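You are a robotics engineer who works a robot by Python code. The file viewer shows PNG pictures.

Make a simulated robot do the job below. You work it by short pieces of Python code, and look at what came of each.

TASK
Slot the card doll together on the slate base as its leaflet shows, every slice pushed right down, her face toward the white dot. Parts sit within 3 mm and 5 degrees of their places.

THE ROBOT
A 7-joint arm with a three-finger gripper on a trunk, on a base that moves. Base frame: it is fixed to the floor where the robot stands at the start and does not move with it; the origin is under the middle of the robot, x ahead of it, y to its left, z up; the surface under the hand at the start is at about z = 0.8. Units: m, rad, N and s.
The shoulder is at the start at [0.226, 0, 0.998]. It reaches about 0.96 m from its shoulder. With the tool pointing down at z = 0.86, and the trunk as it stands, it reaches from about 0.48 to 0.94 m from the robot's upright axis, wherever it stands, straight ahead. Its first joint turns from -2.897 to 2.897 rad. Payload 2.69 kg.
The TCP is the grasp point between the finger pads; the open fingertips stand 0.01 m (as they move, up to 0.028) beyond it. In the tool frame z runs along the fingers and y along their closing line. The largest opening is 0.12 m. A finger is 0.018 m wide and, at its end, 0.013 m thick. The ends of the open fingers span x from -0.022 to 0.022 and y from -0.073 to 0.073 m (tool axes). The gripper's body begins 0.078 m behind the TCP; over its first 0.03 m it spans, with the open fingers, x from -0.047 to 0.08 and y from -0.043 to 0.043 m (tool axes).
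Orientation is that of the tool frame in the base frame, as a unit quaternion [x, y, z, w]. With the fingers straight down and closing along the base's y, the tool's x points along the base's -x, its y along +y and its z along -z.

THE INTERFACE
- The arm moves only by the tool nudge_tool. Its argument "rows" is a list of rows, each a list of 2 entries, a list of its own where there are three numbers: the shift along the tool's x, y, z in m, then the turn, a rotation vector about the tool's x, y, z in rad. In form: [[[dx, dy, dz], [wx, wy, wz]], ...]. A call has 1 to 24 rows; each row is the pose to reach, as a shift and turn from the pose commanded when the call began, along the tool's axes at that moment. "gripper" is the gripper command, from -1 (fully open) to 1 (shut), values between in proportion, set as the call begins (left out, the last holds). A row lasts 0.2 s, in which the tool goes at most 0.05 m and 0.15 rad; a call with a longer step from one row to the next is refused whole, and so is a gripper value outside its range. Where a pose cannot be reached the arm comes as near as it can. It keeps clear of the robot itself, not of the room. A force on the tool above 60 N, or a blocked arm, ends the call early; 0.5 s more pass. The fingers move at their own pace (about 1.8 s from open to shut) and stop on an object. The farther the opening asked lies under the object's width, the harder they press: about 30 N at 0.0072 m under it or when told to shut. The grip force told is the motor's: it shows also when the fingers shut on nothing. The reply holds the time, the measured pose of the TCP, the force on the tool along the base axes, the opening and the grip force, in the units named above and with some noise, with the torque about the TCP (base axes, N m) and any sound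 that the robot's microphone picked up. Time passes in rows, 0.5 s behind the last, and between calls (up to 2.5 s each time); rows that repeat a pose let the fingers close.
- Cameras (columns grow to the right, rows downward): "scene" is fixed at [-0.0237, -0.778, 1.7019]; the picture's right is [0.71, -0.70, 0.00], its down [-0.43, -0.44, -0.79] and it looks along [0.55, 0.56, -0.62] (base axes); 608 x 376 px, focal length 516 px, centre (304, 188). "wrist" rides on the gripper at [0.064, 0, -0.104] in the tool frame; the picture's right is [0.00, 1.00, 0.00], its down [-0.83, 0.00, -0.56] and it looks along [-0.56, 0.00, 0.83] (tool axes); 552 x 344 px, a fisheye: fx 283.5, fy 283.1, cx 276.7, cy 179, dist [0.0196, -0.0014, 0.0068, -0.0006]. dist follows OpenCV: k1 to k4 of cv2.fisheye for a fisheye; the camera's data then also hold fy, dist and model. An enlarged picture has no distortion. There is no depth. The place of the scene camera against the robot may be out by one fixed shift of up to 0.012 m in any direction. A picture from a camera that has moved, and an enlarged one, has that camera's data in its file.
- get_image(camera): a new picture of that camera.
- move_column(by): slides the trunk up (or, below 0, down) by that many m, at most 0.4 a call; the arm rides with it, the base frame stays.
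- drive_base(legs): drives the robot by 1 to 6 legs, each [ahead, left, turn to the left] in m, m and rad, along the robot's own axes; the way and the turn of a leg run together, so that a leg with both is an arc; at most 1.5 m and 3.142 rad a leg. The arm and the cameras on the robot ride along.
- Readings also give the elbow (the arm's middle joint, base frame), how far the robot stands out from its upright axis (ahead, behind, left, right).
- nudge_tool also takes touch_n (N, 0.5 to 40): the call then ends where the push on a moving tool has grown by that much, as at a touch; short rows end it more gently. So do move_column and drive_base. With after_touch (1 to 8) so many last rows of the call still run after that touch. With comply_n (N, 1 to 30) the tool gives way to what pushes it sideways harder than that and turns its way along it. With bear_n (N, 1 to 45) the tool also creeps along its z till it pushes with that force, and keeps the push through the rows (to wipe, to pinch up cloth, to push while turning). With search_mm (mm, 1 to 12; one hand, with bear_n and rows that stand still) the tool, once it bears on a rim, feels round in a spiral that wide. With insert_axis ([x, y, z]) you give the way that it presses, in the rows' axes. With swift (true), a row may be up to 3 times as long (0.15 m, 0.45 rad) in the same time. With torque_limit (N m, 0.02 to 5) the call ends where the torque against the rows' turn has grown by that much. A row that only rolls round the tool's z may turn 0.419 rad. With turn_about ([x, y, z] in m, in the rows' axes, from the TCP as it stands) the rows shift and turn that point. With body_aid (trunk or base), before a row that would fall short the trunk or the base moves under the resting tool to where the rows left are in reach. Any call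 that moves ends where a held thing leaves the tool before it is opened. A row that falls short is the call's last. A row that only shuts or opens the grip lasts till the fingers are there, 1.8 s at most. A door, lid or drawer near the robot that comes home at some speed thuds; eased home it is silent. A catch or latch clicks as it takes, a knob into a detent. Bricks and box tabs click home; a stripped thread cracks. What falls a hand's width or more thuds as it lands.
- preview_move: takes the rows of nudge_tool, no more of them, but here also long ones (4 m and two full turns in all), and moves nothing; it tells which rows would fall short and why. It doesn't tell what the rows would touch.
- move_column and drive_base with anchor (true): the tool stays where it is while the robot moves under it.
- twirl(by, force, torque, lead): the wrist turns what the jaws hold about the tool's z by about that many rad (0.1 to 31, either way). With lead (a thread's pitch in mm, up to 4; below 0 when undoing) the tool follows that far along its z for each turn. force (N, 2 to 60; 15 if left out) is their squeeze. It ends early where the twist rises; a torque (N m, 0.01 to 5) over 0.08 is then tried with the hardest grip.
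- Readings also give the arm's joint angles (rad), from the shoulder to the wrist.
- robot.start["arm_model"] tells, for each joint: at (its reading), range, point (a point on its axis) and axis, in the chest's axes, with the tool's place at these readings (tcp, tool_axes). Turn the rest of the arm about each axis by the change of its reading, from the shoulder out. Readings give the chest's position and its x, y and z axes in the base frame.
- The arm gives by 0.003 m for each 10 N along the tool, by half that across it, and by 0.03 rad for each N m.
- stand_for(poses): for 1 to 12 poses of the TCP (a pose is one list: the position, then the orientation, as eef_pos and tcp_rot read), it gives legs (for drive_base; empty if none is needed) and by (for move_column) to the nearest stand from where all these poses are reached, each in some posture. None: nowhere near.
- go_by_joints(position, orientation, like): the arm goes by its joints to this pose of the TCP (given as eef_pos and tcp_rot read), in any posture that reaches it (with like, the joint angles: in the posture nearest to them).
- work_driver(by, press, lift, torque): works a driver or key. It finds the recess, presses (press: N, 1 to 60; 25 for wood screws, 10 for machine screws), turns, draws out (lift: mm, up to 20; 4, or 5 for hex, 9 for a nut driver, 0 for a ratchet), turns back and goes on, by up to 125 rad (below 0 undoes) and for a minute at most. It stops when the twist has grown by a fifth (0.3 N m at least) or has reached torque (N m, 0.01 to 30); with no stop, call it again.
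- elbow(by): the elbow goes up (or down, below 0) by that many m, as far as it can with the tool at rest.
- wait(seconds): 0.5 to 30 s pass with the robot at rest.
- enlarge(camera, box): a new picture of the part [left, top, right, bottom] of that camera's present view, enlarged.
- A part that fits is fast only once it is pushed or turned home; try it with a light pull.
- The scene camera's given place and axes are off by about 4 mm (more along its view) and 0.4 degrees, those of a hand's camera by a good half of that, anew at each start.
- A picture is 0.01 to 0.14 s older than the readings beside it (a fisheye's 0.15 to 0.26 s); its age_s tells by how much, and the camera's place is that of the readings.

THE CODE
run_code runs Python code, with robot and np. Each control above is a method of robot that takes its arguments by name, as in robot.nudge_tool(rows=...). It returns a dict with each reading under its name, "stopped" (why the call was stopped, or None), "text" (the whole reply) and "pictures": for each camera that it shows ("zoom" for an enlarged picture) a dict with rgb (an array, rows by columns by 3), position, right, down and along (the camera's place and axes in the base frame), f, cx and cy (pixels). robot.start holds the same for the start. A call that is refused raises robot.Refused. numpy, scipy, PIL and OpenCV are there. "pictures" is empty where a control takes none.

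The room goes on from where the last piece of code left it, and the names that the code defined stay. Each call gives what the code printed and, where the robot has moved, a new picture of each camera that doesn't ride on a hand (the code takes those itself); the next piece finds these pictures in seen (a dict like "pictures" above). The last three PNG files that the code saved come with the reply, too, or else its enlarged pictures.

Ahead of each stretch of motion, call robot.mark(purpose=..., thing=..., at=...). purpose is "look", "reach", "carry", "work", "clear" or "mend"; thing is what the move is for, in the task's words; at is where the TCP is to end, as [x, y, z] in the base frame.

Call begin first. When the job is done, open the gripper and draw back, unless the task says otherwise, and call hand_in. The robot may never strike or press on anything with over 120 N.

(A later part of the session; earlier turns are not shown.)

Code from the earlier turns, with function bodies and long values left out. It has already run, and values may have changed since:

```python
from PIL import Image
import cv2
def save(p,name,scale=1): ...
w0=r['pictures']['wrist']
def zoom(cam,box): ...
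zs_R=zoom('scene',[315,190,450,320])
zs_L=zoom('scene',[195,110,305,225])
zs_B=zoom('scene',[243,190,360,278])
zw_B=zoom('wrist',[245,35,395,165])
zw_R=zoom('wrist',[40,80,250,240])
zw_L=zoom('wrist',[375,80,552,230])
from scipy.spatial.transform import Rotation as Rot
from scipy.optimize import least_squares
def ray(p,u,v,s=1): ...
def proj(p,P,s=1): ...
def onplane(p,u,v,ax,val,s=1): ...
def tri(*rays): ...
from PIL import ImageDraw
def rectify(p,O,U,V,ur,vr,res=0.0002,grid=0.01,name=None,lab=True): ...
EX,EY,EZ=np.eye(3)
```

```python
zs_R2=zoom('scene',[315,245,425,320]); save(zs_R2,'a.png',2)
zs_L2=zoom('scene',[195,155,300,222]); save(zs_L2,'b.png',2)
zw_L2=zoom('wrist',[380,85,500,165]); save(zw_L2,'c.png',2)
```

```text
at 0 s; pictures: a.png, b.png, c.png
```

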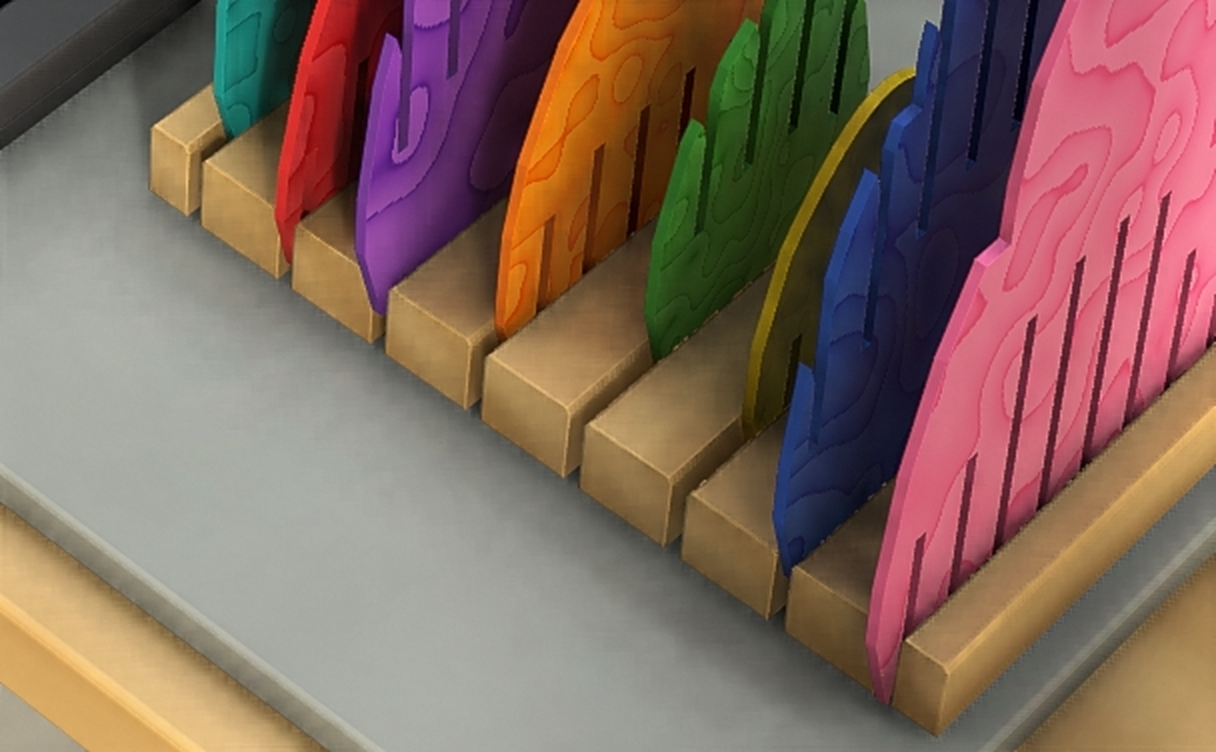

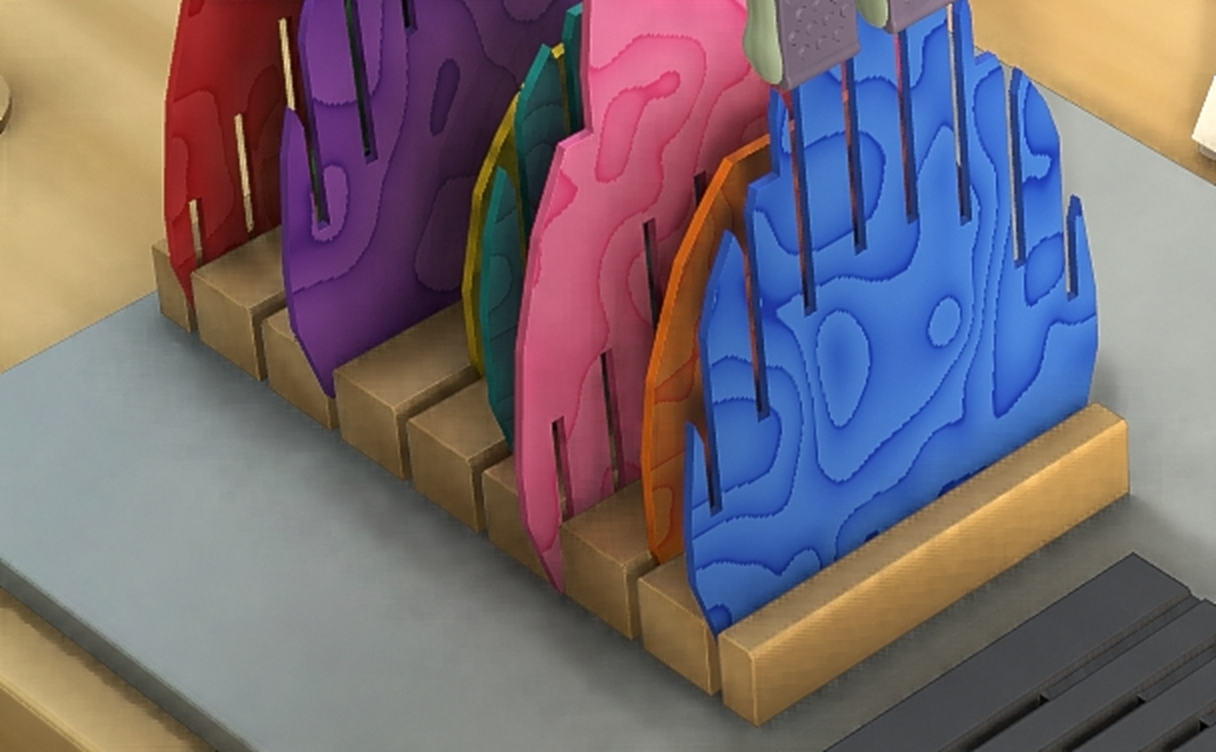

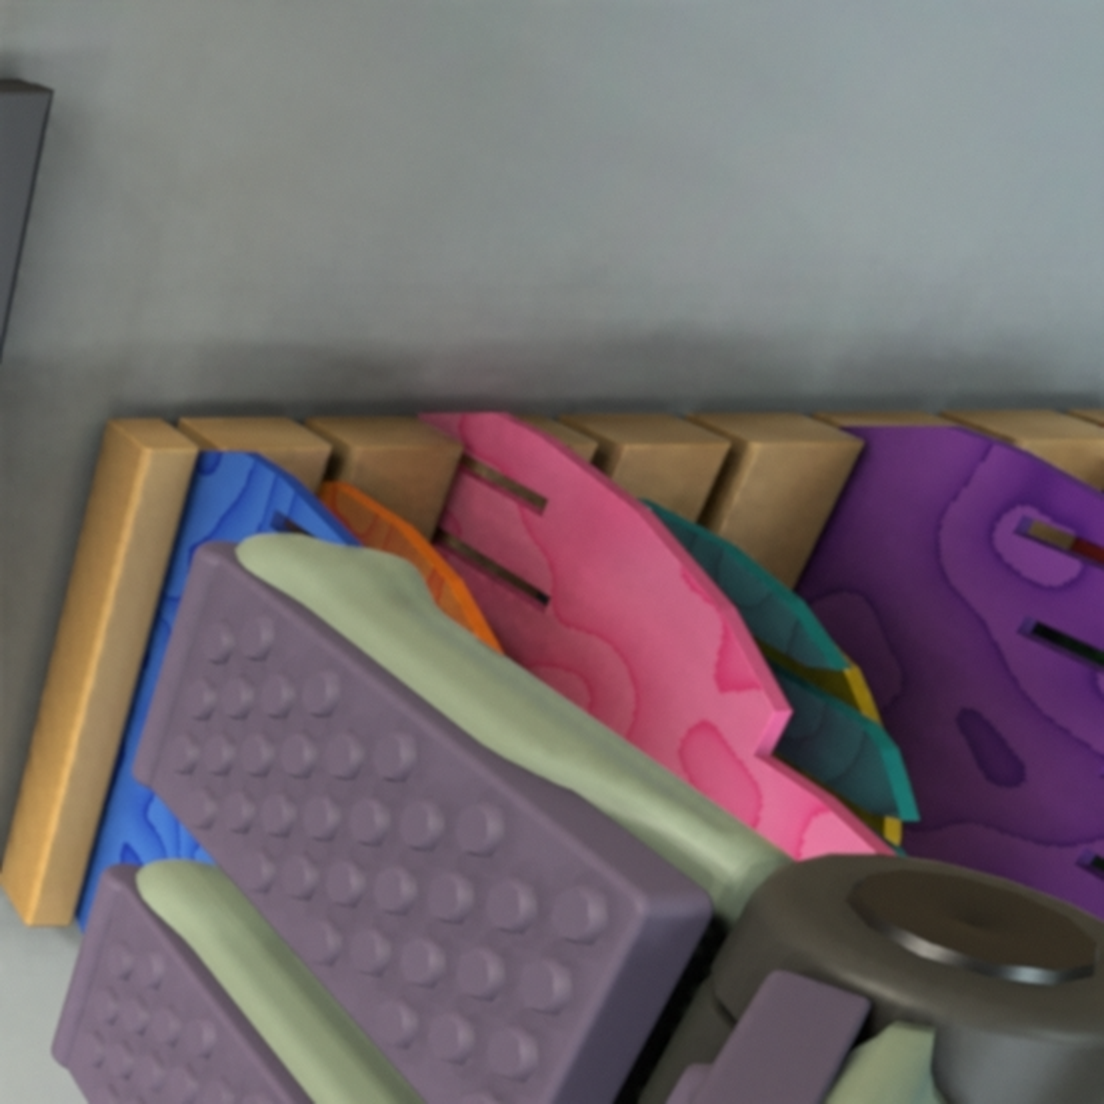

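```python
zw_R2=zoom('wrist',[100,80,250,180]); save(zw_R2,'a.png',2)
zw_F=zoom('wrist',[270,150,355,220]); save(zw_F,'b.png',2)
zs_G=zoom('scene',[240,85,340,195]); save(zs_G,'c.png',2)
```

```text
at 0 s; pictures: a.png, b.png, c.png
```

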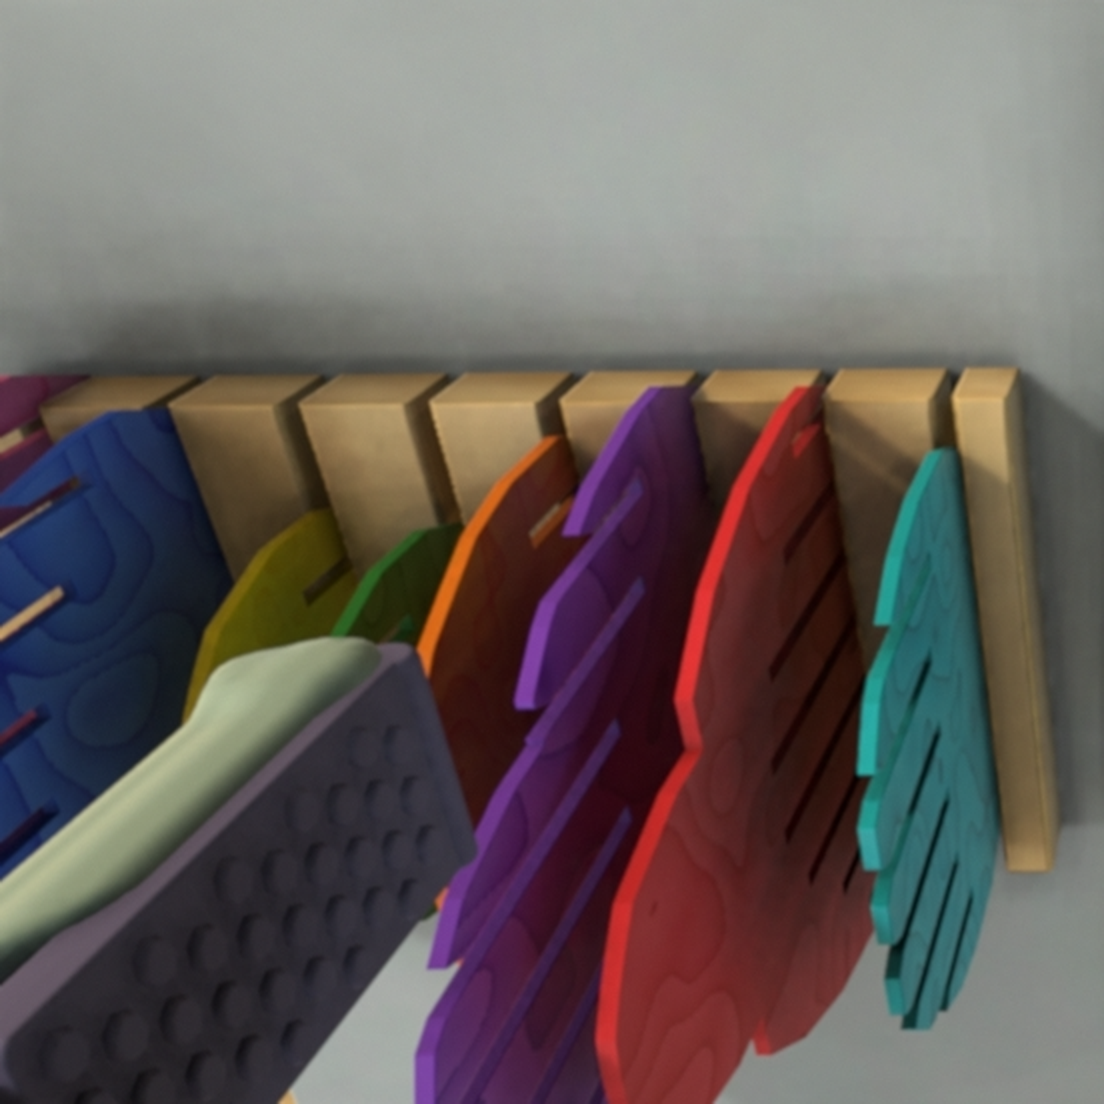

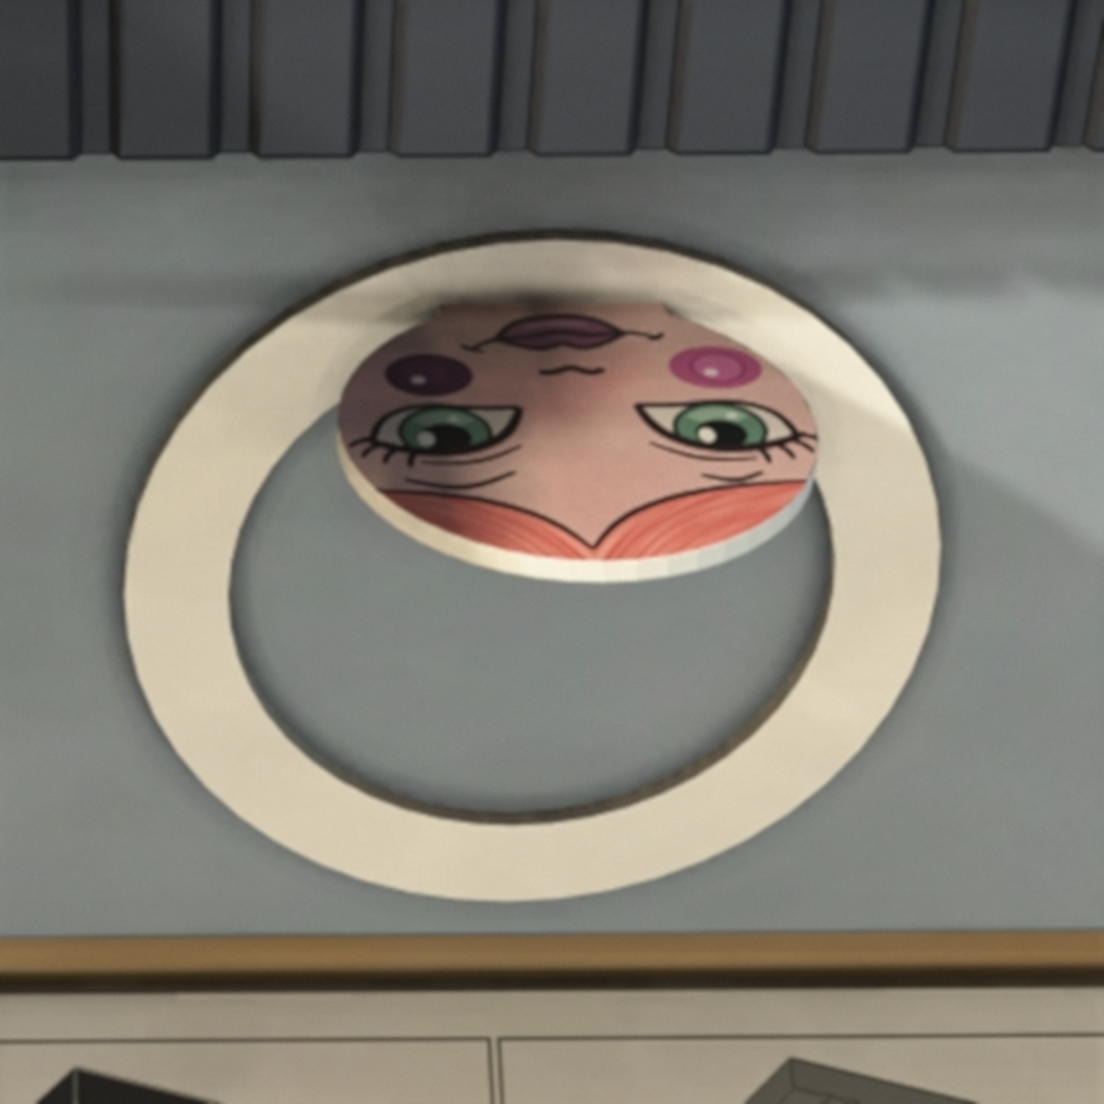

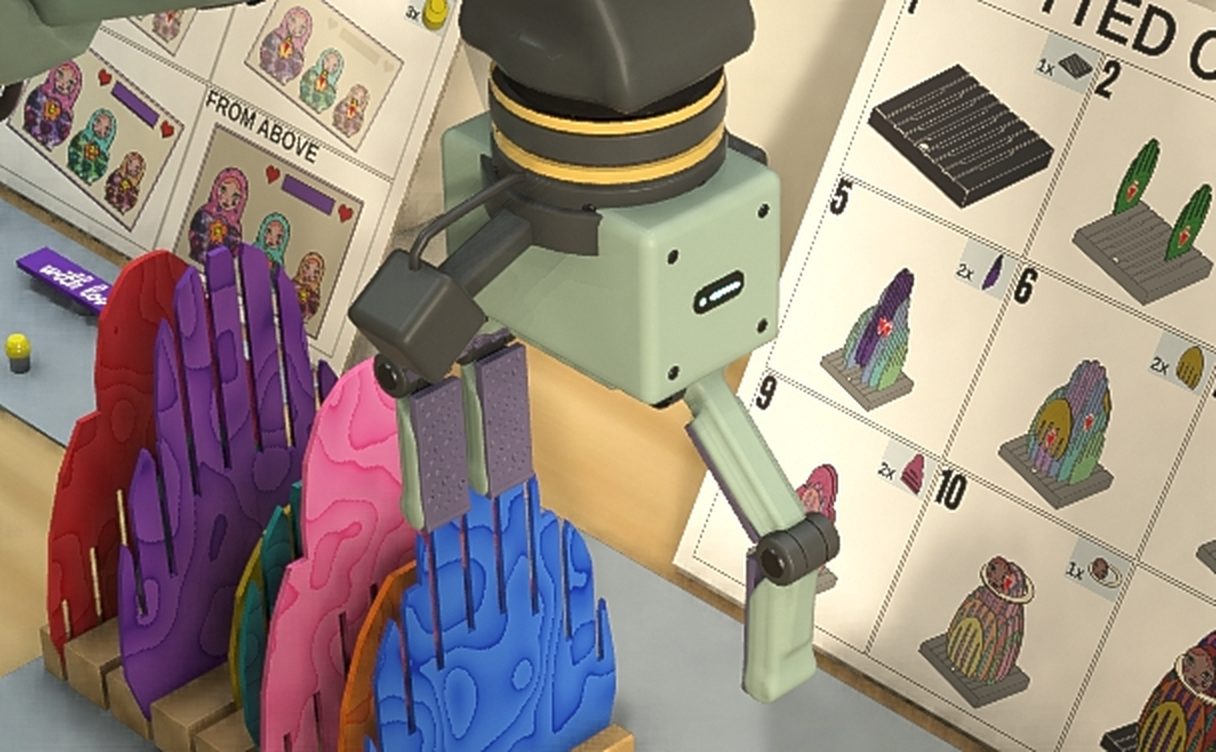

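```python
C=[('bFR',zw_B,(101,208),zs_B,(540,646)),('bFL',zw_B,(971,197),zs_B,(157,372)),('bBL',zw_B,(821,967),zs_B,(547,122)),
('dot',zw_B,(532,244),zs_B,(359,491)),
('R0a',zw_R2,(1004,399),zs_R2,(151,127)),('R0b',zw_R2,(954,399),zs_R2,(188,146)),
('R0a_',zw_R2,(1018,369),zs_R2,(151,189)),('R0b_',zw_R2,(967,369),zs_R2,(189,214)),
('R1a',zw_R2,(931,399),zs_R2,(203,162)),
('R3a',zw_R2,(667,402),zs_R2,(389,288)),
('R4a',zw_R2,(536,402),zs_R2,(484,358)),('R4b',zw_R2,(430,403),zs_R2,(567,410)),
('R5a',zw_R2,(405,404),zs_R2,(584,423)),('R5b',zw_R2,(299,405),zs_R2,(670,477)),
('R5a_',zw_R2,(448,374),zs_R2,(582,487)),('R5b_',zw_R2,(345,375),zs_R2,(666,545)),
('R6a',zw_R2,(275,405),zs_R2,(687,493)),
('L0a',zw_L2,(147,449),zs_L2,(752,655)),('L0b',zw_L2,(197,449),zs_L2,(719,634)),('L0a_',zw_L2,(111,421),zs_L2,(757,726)),
('L0back',zw_L2,(27,925),zs_L2,(1128,423)),
('L5a',zw_L2,(748,442),zs_L2,(397,409)),('L5b',zw_L2,(863,441),zs_L2,(335,369)),
('L4b',zw_L2,(729,442),zs_L2,(409,419)),('L4a',zw_L2,(617,444),zs_L2,(473,459)),
('eyeL',zw_F,(708,434),zs_B,(761,135)),('eyeR',zw_F,(426,439),zs_B,(843,187)),
('pinkLneck',zw_L2,(789,712),zs_L2,(559,141)),
('matL',zw_L,(833,108),zs_L,(158,556)),
]
def adj(p,x):
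    q=dict(p); R=Rot.from_rotvec(x[3:6]).as_matrix()
    q['position']=np.array(p['position'])+x[:3]
    for k in('right','down','along'): q[k]=R@np.array(p[k])
    return q
X0=np.array([tri(ray(a,*ua,2),ray(b,*ub,2))[0] for n,a,ua,b,ub in C])
names=[c[0] for c in C]
def res(x):
    X=x[9:].reshape(-1,3); r=[]
    xw=np.r_[0,0,0,x[6:9]]
    for (n,a,ua,b,ub),P in zip(C,X):
        r+=list((proj(adj(a,xw),P,2)[0]-ua)/1.5); r+=list((proj(adj(b,x[:6]),P,2)[0]-ub)/1.5)
    r+=list(x[:3]/0.008)+list(x[3:6]/0.005)+list(x[6:9]/0.003)
    g=lambda n:X[names.index(n)]
    top=[g(n)[2] for n in names if n[0] in 'RL' and n[-1]!='_']; r+=list((np.array(top)-np.mean(top))/0.0003)
    top=[g(n)[2] for n in ('bFR','bFL','bBL')]; r+=list((np.array(top)-np.mean(top))/0.0003)
    return np.array(r)
s=least_squares(res,np.r_[np.zeros(9),X0.ravel()],loss='soft_l1')
print(s.x[:9], np.sqrt(np.mean(s.fun**2)))
for i,(n,P) in enumerate(zip(names,s.x[9:].reshape(-1,3))): print(n,P,s.fun[4*i:4*i+4].round(1))
XS=s.x[:6]
```

```text
[-0.0023 -0.0018 -0.0055  0.0024 -0.0001 -0.0025  0.0003 -0.0009  0.0009] 0.5957071197536956
bFR [ 0.5313 -0.1801  0.8311] [ 0.   0.6 -0.7  1.6]
bFL [ 0.5286 -0.025   0.8309] [-0.  -0.3  0.3 -0.7]
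bBL [ 0.6843 -0.0228  0.8309] [-0.6  0.3 -1.5 -0.2]
dot [ 0.5365 -0.1026  0.8318] [ 0.  -0.   0.1 -0. ]
R0a [ 0.5993 -0.2134  0.8331] [ 0.2 -1.3  1.  -0.9]
R0b [ 0.5998 -0.224   0.8333] [ 0.3  0.4 -0.1  1.1]
R0a_ [ 0.5997 -0.2131  0.8116] [-0.1  0.1 -0.2  0.1]
R0b_ [ 0.5999 -0.2246  0.8115] [-0.3  0.8 -0.9  0.3]
R1a [ 0.5996 -0.2291  0.8331] [-0.2 -0.5  0.2 -1.2]
R3a [ 0.6004 -0.2852  0.8332] [ 0.3 -0.5  0.6 -0.2]
R4a [ 0.6003 -0.3132  0.8331] [-0.  -1.3  0.7 -1.5]
R4b [ 0.6011 -0.336   0.8332] [-0.1  0.1 -0.1 -0. ]
R5a [ 0.601  -0.3411  0.8332] [ 0.4 -0.7  0.7 -0.2]
R5b [ 0.6018 -0.364   0.8333] [ 0.1  0.7 -0.4  1.1]
R5a_ [ 0.6019 -0.3412  0.8112] [-0.3  1.5 -1.1  0.5]
R5b_ [ 0.6023 -0.3645  0.8112] [-0.3  1.8 -1.2  0.6]
R6a [ 0.6015 -0.3691  0.8332] [ 0.1 -0.3  0.2 -0.2]
L0a [0.5962 0.01   0.8331] [-0.3 -0.1 -0.3 -0.4]
L0b [0.596  0.0207 0.8331] [ 0.2 -0.7  0.7 -0.5]
L0a_ [0.597  0.011  0.8103] [-0.2  0.2 -0.4 -0. ]
L0back [0.7157 0.0112 0.8331] [-0.9 -0.2 -0.5 -1. ]
L5a [0.5943 0.137  0.8332] [0.7 0.3 0.5 1.7]
L5b [0.5939 0.1609 0.8332] [-0.1 -0.  -0.1 -0.2]
L4b [0.5943 0.1328 0.8332] [-0.   0.2 -0.2  0.3]
L4a [0.595  0.1093 0.8333] [ 0.2  0.8 -0.3  1.7]
eyeL [ 0.715  -0.0851  0.8447] [ 0.1 -0.2  0.4 -0.3]
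eyeR [ 0.7167 -0.1177  0.8433] [ 0.1 -0.4  1.2 -0.8]
pinkLneck [0.6103 0.0837 0.9319] [ 0.6 -0.   1.2  0.6]
matL [0.508  0.2397 0.8121] [-0.2 -0.1 -0.2 -0.3]
at 0 s; pictures: none, as the robot has not moved
```

```python
KO=np.array([0.6078,-0.1015,0.0]); KTH=0.0143
def KU(): return np.array([np.cos(KTH),np.sin(KTH),0])
def KV(): return np.array([-np.sin(KTH),np.cos(KTH),0])
def K(u,v,z): return KO+u*KU()+v*KV()+z*EZ
def toK(P): P=np.array(P)-KO; return np.array([P@KU(),P@KV(),P[2]])
def sc(p): return adj(p,XS)
def slot_v(side,k): return side*(0.125+0.028*k)
def sheet(items,name,res=0.0004):
    ims=[]
    for p,side,k in items:
        rectify(sc(p),K(0.05,slot_v(side,k)-0.0015,0.811),KU(),EZ,(-0.08,0.08),(0.23,-0.005),res=res,name='t.tmp.jpg')
        ims.append(np.array(Image.open('t.tmp.jpg')))
    save(np.hstack(ims),name)
sheet([(zs_R,-1,7),(zs_R,-1,6),(zs_R,-1,4)],'a.png')
sheet([(zs_R,-1,3),(zs_R,-1,2),(zs_R,-1,0)],'b.png')
sheet([(zs_L,1,0),(zs_L,1,5),(zs_L,1,7)],'c.png')
```

```text
at 0 s; pictures: a.png, b.png, c.png
```

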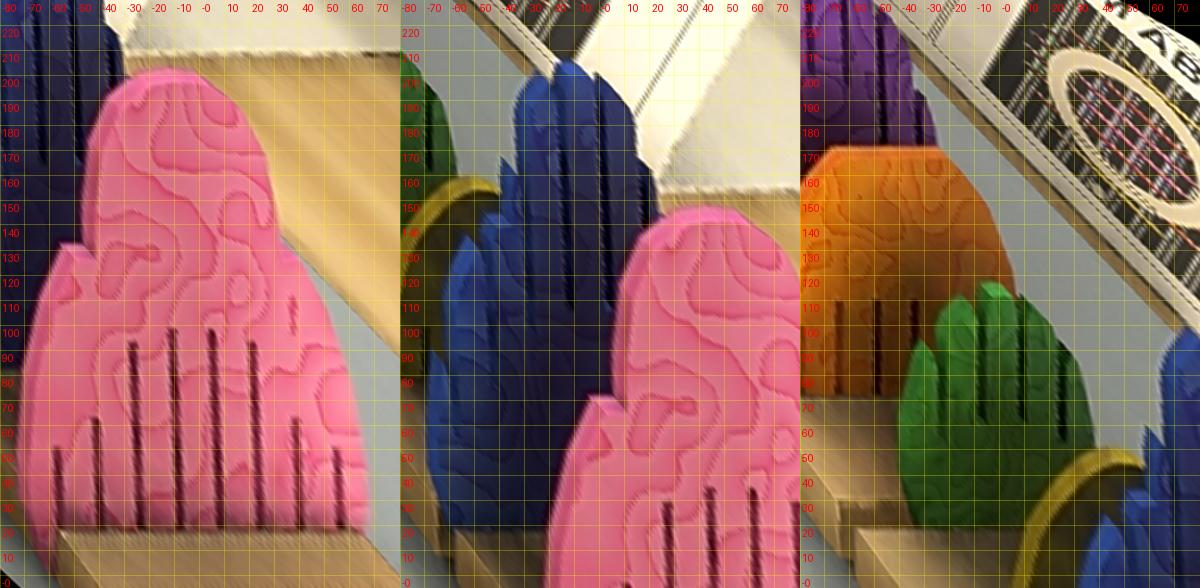

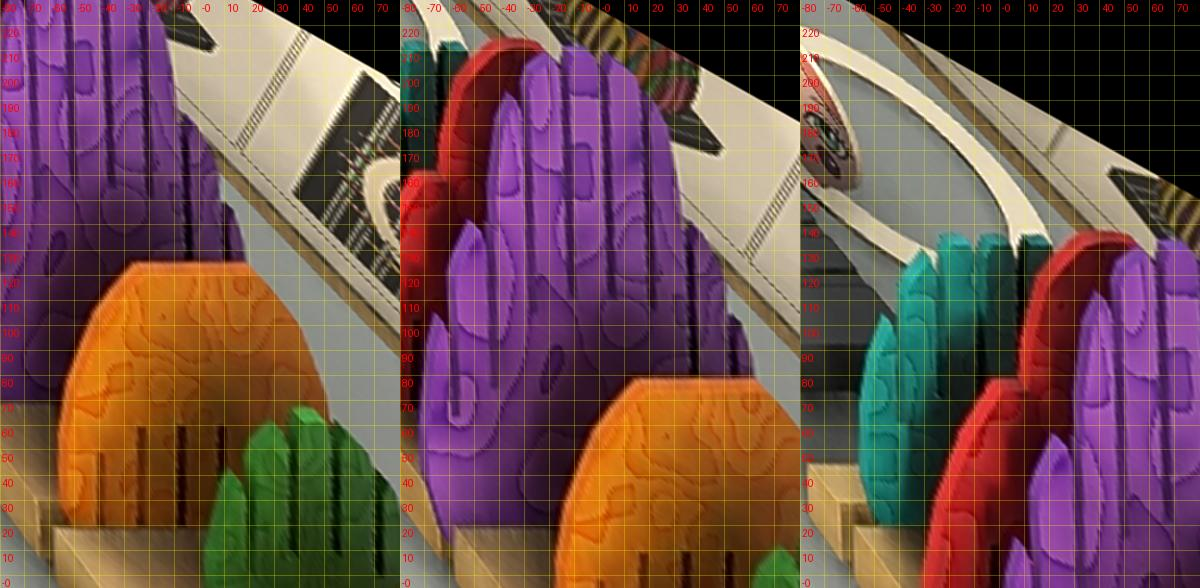

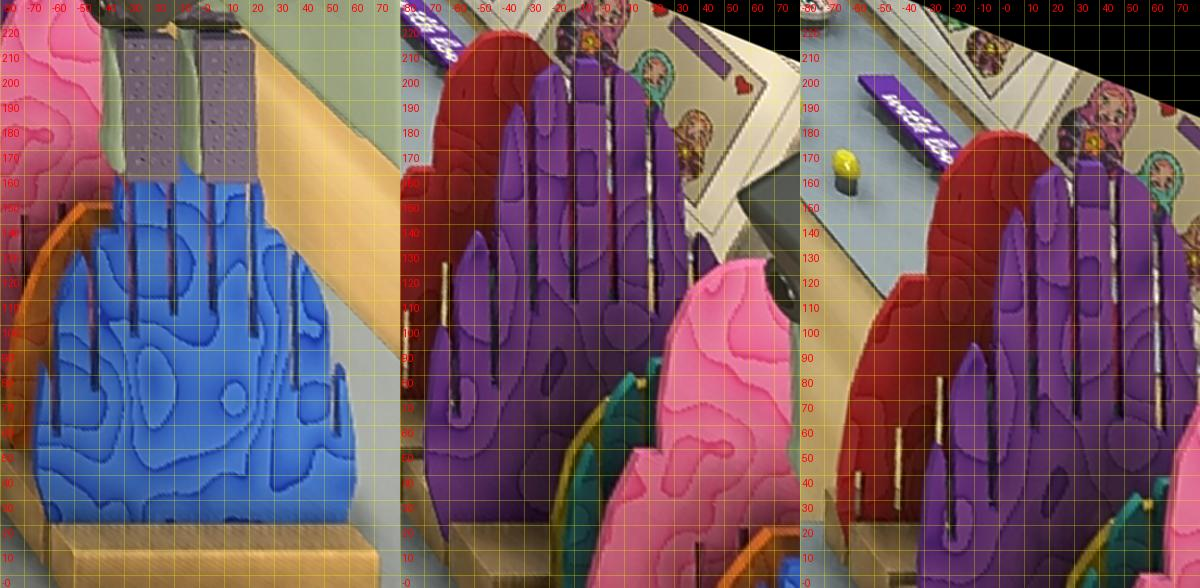

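```python
for i in range(4):
    r=robot.get_image(camera='wrist'); p=r['pictures']['wrist']
    print({k:v for k,v in r.items() if k not in('pictures',)}); print(repr(p['position']),p['right'],p['along'])
print(robot.start['eef_pos'],robot.start['tcp_rot'])
def Rtool(yaw=0,tilt=0,roll=0):
    # yaw about base z (added to kit angle); tilt about tool y (positive: fingers point away from camera side); roll about tool x
    R0=np.diag([-1.,1,-1])
    return Rot.from_rotvec([0,0,KTH+yaw]).as_matrix()@R0@Rot.from_rotvec([0,-tilt,0]).as_matrix()@Rot.from_rotvec([roll,0,0]).as_matrix()
print(Rtool(0,0.5))
def pose(P,R): return list(P)+list(Rot.from_matrix(R).as_quat())
ps=[pose(K(0.05,-0.32,0.93),Rtool()),pose(K(0.05,0.32,0.93),Rtool()),pose(K(0.05,0.32,1.08),Rtool()),pose(K(0,0,0.93),Rtool()),pose(K(0,0,1.22),Rtool(np.pi/2)),pose(K(-0.056,0,0.95),Rtool(np.pi/2)),pose(K(0.02,0.293,0.92),Rtool(0,0.6))]
print(robot.stand_for(poses=ps)['text'])
```

```text
{'stopped': None, 'text': 'taken', 'taken': ''}
array([ 0.488 , -0.1584,  1.193 ]) [-0.0032  1.     -0.0007] [ 0.5549  0.0012 -0.8319]
{'stopped': None, 'text': 'taken', 'taken': ''}
array([ 0.488 , -0.1584,  1.193 ]) [-0.0032  1.     -0.0007] [ 0.5549  0.0012 -0.8319]
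{'stopped': None, 'text': 'taken', 'taken': ''}
array([ 0.488 , -0.1584,  1.193 ]) [-0.0032  1.     -0.0007] [ 0.5549  0.0012 -0.8319]
{'stopped': None, 'text': 'taken', 'taken': ''}
array([ 0.488 , -0.1584,  1.193 ]) [-0.0032  1.     -0.0007] [ 0.5549  0.0012 -0.8319]
[0.5515, -0.1568, 1.0877] [0.0, 1.0, 0.001, 0.0]
[[-0.8775 -0.0143  0.4794]
 [-0.0125  0.9999  0.0069]
 [-0.4794  0.     -0.8776]]
legs: None
by: None
at 0 s; pictures: scene
```

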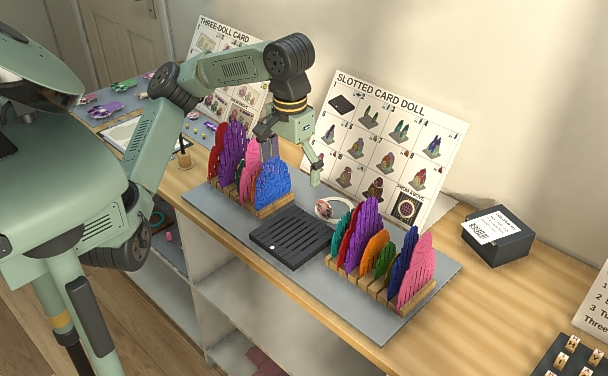

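```python
for p in ps: print(np.array(p),robot.stand_for(poses=[p])['text'].split('\n')[:2])
CMD={'P':np.array(robot.start['eef_pos']),'R':Rot.from_quat(robot.start['tcp_rot']).as_matrix()}
def rel(P,R,base=None):
    b=base or CMD
    return [list(map(float,b['R'].T@(np.array(P)-b['P']))),list(map(float,Rot.from_matrix(b['R'].T@R).as_rotvec()))]
def prev(wps):
    r=robot.preview_move(rows=[rel(P,R) for P,R in wps]); return r['text']
print(prev([(K(0.05,-0.237,1.08),Rtool()),(K(0.05,-0.237,0.93),Rtool()),(K(0.05,-0.32,1.08),Rtool()),(K(0,0,1.08),Rtool()),(K(0,0,0.93),Rtool()),(K(0.05,0.32,1.08),Rtool()),(K(0.05,0.32,0.93),Rtool())]))
print(prev([(K(0.05,-0.237,1.08),Rtool()),(K(0.05,-0.237,1.22),Rtool()),(K(0,0,1.22),Rtool(np.pi/2)),(K(0,0,0.95),Rtool(np.pi/2))]))
print(prev([(K(0.05,-0.237,1.08),Rtool()),(K(0.05,-0.237,1.22),Rtool()),(K(0,0,1.22),Rtool(-np.pi/2)),(K(0,0,0.95),Rtool(-np.pi/2))]))
print(prev([(K(0.0,0.293,1.08),Rtool(0,0.5)),(K(0.02,0.293,0.92),Rtool(0,0.5)),(K(0,0.056,1.08),Rtool(0,0.5)),(K(-0.03,0.056,0.92),Rtool(0,0.5))]))
```

```text
[ 0.6624 -0.4208  0.93   -0.0071  1.      0.      0.    ] ['legs: [[0.075, 0.0, 0.0]]', 'by: 0.0']
[ 0.6532  0.2192  0.93   -0.0071  1.      0.      0.    ] ['legs: []', 'by: 0.0']
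[ 0.6532  0.2192  1.08   -0.0071  1.      0.      0.    ] ['legs: []', 'by: 0.0']
[ 0.6078 -0.1015  0.93   -0.0071  1.      0.      0.    ] ['legs: []', 'by: 0.0']
[ 0.6078 -0.1015  1.22    0.7121 -0.702   0.      0.    ] ['legs: None', 'by: None']
[ 0.5518 -0.1023  0.95    0.7121 -0.702   0.      0.    ] ['legs: []', 'by: 0.0']
[ 0.6236  0.1918  0.92   -0.0068  0.9553  0.0021  0.2955] ['legs: []', 'by: 0.0']
every row is in reach
would fall short: row 2, 3, 4 (row 2: joint 2, 6 at its end (1 is at the shoulder); short by 0.083 m and 0.0 rad; another posture of the arm reaches the last pose; with body_aid the robot looks for a place from which the rows are in reach)
would fall short: row 2, 3, 4 (row 2: joint 2, 6 at its end (1 is at the shoulder); short by 0.083 m and 0.0 rad; another posture of the arm reaches the last pose; with body_aid the robot looks for a place from which the rows are in reach)
every row is in reach
at 0 s; pictures: scene
```

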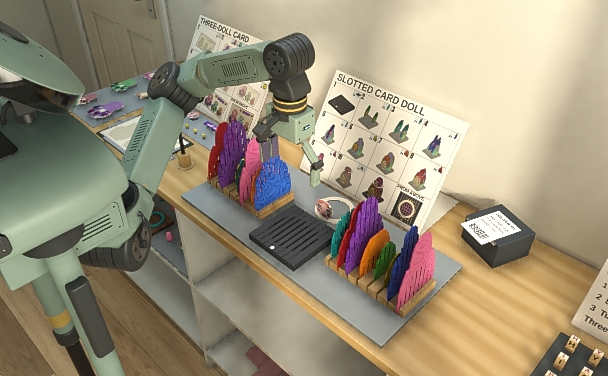

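```python
for yaw in(-np.pi/2,np.pi/2):
  for tilt in (-0.5,-0.35,-0.2,0,0.2,0.35,0.5):
    R=Rtool(yaw,tilt)
    out=[]
    for z in (1.15,1.19,1.24):
        t=prev([(K(0.0,0,1.1),R),(K(0,0,z),R)])
        out.append('ok' if t.startswith('every') else t[t.find('short by'):t.find('short by')+22])
    print(round(yaw,2),tilt,R[:,2].round(2),out)
```

```text
-1.57 -0.5 [-0.01  0.48 -0.88] ['short by 0.051 m and 1', 'short by 0.051 m and 1', 'short by 0.051 m and 1']
-1.57 -0.35 [-0.    0.34 -0.94] ['short by 0.041 m and 0', 'short by 0.041 m and 0', 'short by 0.041 m and 0']
-1.57 -0.2 [-0.    0.2  -0.98] ['short by 0.023 m and 0', 'short by 0.023 m and 0', 'short by 0.023 m and 0']
-1.57 0 [ 0.  0. -1.] ['short by 0.019 m and 0', 'short by 0.019 m and 0', 'short by 0.019 m and 0']
-1.57 0.2 [ 0.   -0.2  -0.98] ['short by 0.017 m and 0', 'short by 0.017 m and 0', 'short by 0.017 m and 0']
-1.57 0.35 [ 0.   -0.34 -0.94] ['short by 0.015 m and 0', 'short by 0.015 m and 0', 'short by 0.015 m and 0']
-1.57 0.5 [ 0.01 -0.48 -0.88] ['short by 0.013 m and 0', 'short by 0.013 m and 0', 'short by 0.013 m and 0']
1.57 -0.5 [ 0.01 -0.48 -0.88] ['ok', 'ok', 'ok']
1.57 -0.35 [ 0.   -0.34 -0.94] ['ok', 'ok', 'ok']
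1.57 -0.2 [ 0.   -0.2  -0.98] ['ok', 'ok', 'short by 0.026 m and 0']
1.57 0 [ 0.  0. -1.] ['ok', 'short by 0.036 m and 0', 'short by 0.087 m and 0']
1.57 0.2 [-0.    0.2  -0.98] ['short by 0.005 m and 0', 'short by 0.005 m and 0', 'short by 0.005 m and 0']
1.57 0.35 [-0.    0.34 -0.94] ['short by 0.032 m and 0', 'short by 0.032 m and 0', 'short by 0.032 m and 0']
1.57 0.5 [-0.01  0.48 -0.88] ['short by 0.044 m and 0', 'short by 0.044 m and 0', 'short by 0.044 m and 0']
at 0 s; pictures: scene
```

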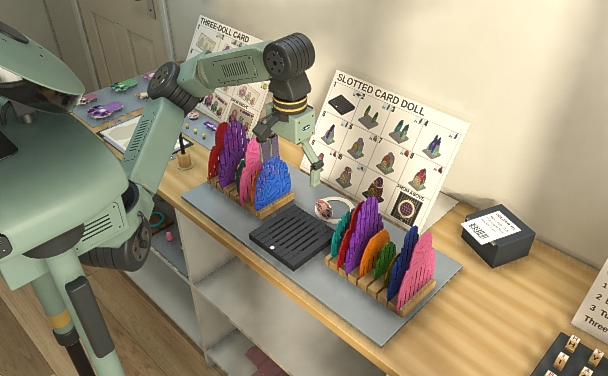

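```python
from scipy.spatial.transform import Slerp
ST={}
LOG=[]
def upd(r):
    ST['P']=np.array(r['eef_pos']); ST['R']=Rot.from_quat(r['tcp_rot']).as_matrix(); ST['r']=r; LOG.append({k:v for k,v in r.items() if k!='pictures'})
upd(robot.start)
def gcmd(w): return float(np.clip(1-2*w/0.12,-1,1))
def show(r=None):
    r=r or ST['r']; e=Rot.from_matrix(Rot.from_quat(r['tcp_rot']).as_matrix()).as_matrix()
    print('t',r['time_s'],'K',(toK(r['eef_pos'])*1000).round(1),'F',r['force'],'T',r['torque'],'w',r['gripper_width'],'gf',r['grip_force'],'stop',r['stopped'])
    extra=[l for l in r['text'].split('\n') if not any(l.startswith(k) for k in('time_s','eef_pos','tcp_rot','force:','torque:','gripper_width','grip_force','joint angles','elbow','trunk','robot x','stands','chest'))]
    if extra: print('   ',extra)
def path(wps,step=0.035,astep=0.12,rad=0.02,start=None,ease=True):
    pts=[start or (ST['P'],ST['R'])]+[(np.array(w[0],float),w[1]) for w in wps]
    rads=[0]+[(w[2] if len(w)>2 else rad) for w in wps]
    D=[]  # dense samples (P, key)
    n=len(pts)
    L=[np.linalg.norm(pts[i+1][0]-pts[i][0]) for i in range(n-1)]
    def at(i,t): return pts[i][0]*(1-t)+pts[i+1][0]*t, i+t
    for i in range(n-1):
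        a=0 if i==0 else min(rads[i]/max(L[i],1e-6),0.5); b=1 if i==n-2 else 1-min(rads[i+1]/max(L[i],1e-6),0.5)
        for t in np.linspace(a,b,30): D.append(at(i,t))
        if i<n-2:
            p0,k0=at(i,b); p2,k2=at(i+1,min(rads[i+1]/max(L[i+1],1e-6),0.5)); p1=pts[i+1][0]
            for t in np.linspace(0,1,20)[1:-1]: D.append(((1-t)**2*p0+2*t*(1-t)*p1+t*t*p2,(1-t)**2*k0+2*t*(1-t)*(i+1)+t*t*k2))
    Ps=np.array([d[0] for d in D]); ks=np.clip([d[1] for d in D],0,n-1)
    sl=Slerp(np.arange(n),Rot.from_matrix([p[1] for p in pts])); Rs=sl(ks)
    dp=np.linalg.norm(np.diff(Ps,axis=0),axis=1); da=(Rs[:-1].inv()*Rs[1:]).magnitude()
    c=np.r_[0,np.cumsum(np.maximum(dp/step,da/astep)+1e-9)]
    N=max(1,int(np.ceil(c[-1]+(1.0 if ease and c[-1]>1 else 0))))
    wgt=np.ones(N)
    if ease and N>2: wgt[0]=0.55; wgt[-1]=0.45
    s=np.cumsum(wgt)/wgt.sum()*c[-1]
    out=[]
    for x in s:
        out.append((np.array([np.interp(x,c,Ps[:,j]) for j in range(3)]),sl(np.clip(np.interp(x,c,ks),0,n-1)).as_matrix()))
    return out
def go(wps,w=None,step=0.035,astep=0.12,rad=0.02,hold=0,check=True,ease=True,**kw):
    ps=path(wps,step,astep,rad,ease=ease); ps+= [ps[-1]]*hold
    assert len(ps)<=24,len(ps)
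    rows=[rel(P,R,ST) for P,R in ps]
    if check:
        t=robot.preview_move(rows=rows)['text']
        if not t.startswith('every'): raise RuntimeError(t)
    if w is not None: kw['gripper']=gcmd(w)
    r=robot.nudge_tool(rows=rows,**kw); upd(r); show(r)
    print('   err mm',((ST['P']-ps[-1][0])*1000).round(1),'rot mrad',(Rot.from_matrix(ST['R']@ps[-1][1].T).as_rotvec()*1000).round(1),'rows',len(rows),'q',r['joint angles'],'elbow',r['elbow'])
    return r
def mark(p,t,at): robot.mark(purpose=p,thing=t,at=[float(x) for x in at])
VIEWS={}
def wz(box,tag=None):
    z=zoom('wrist',box); z['tP']=ST['P'].copy(); z['tR']=ST['R'].copy()
    if tag: VIEWS[tag]=z
    return z
def wi(tag=None):
    z=robot.get_image(camera='wrist')['pictures']['wrist']; z['tP']=ST['P'].copy(); z['tR']=ST['R'].copy()
    if tag: VIEWS[tag]=z
    return z
for z in (w0,zw_B,zw_R,zw_L,zw_R2,zw_L2,zw_F): z['tP']=ST['P'].copy(); z['tR']=ST['R'].copy()
mark('reach','green slice',K(0.048,-0.237,0.93))
go([(K(0.048,-0.237,1.06),Rtool())],w=0.016,step=0.025)
p=wi('g1a'); save(p,'a.png',2)
print(ST['R'].T@(p['position']-ST['P']),ST['R'].T@p['right'],ST['R'].T@p['along'])
print(w0['tR'].T@(w0['position']-w0['tP']),w0['tR'].T@w0['right'],w0['tR'].T@w0['along'])
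```

```text
t 2.6 K [  48.  -237.8 1060.4] F [0.0, 0.2, 0.0] T [-0.02, 0.01, 0.03] w 0.0152 gf 0.0 stop None
    ["joints allow a turn about the tool's z of: [1.222, -4.712]"]
   err mm [ 0.  -0.8  0.4] rot mrad [-0.   2.   1.7] rows 10 q [-0.038, 2.014, 1.325, 1.246, 1.201, 1.922, 1.794] elbow [0.5467, -0.0274, 1.1598]
[ 0.0645 -0.0003 -0.1035] [0.0052 1.     0.0022] [-0.5548  0.001   0.832 ]
[ 0.0635 -0.0014 -0.1053] [0.0032 1.     0.0027] [-0.5549 -0.0005  0.8319]
at 3 s; pictures: scene, a.png
```

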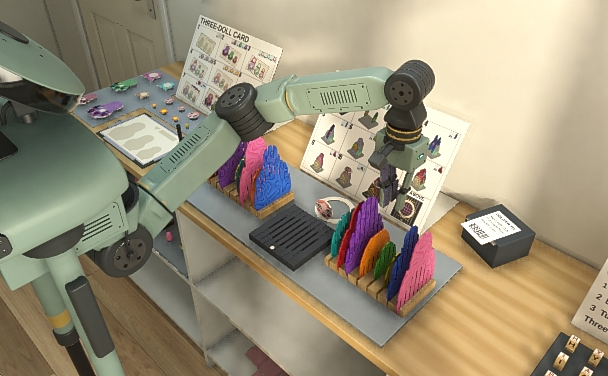

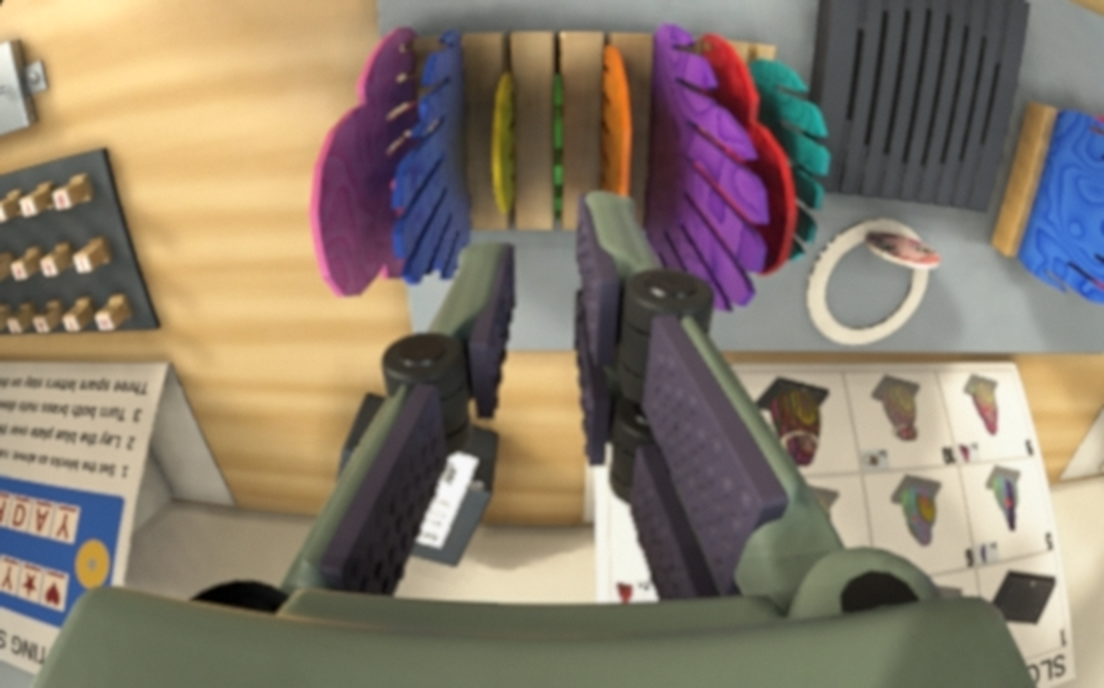

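```python
zs_G2=zoom('scene',[345,125,450,215]); save(zs_G2,'a.png',2)
z=wz([215,5,345,135],'g1a_rack'); save(z,'b.png',2)
z=wz([185,85,365,255],'g1a_fing'); save(z,'c.png',2)
z=wz([400,0,525,115],'g1a_base')
print(z['position'],p['position'])
```

```text
[ 0.5949 -0.3399  1.164 ] [ 0.5949 -0.3399  1.164 ]
at 3 s; pictures: a.png, b.png, c.png
```

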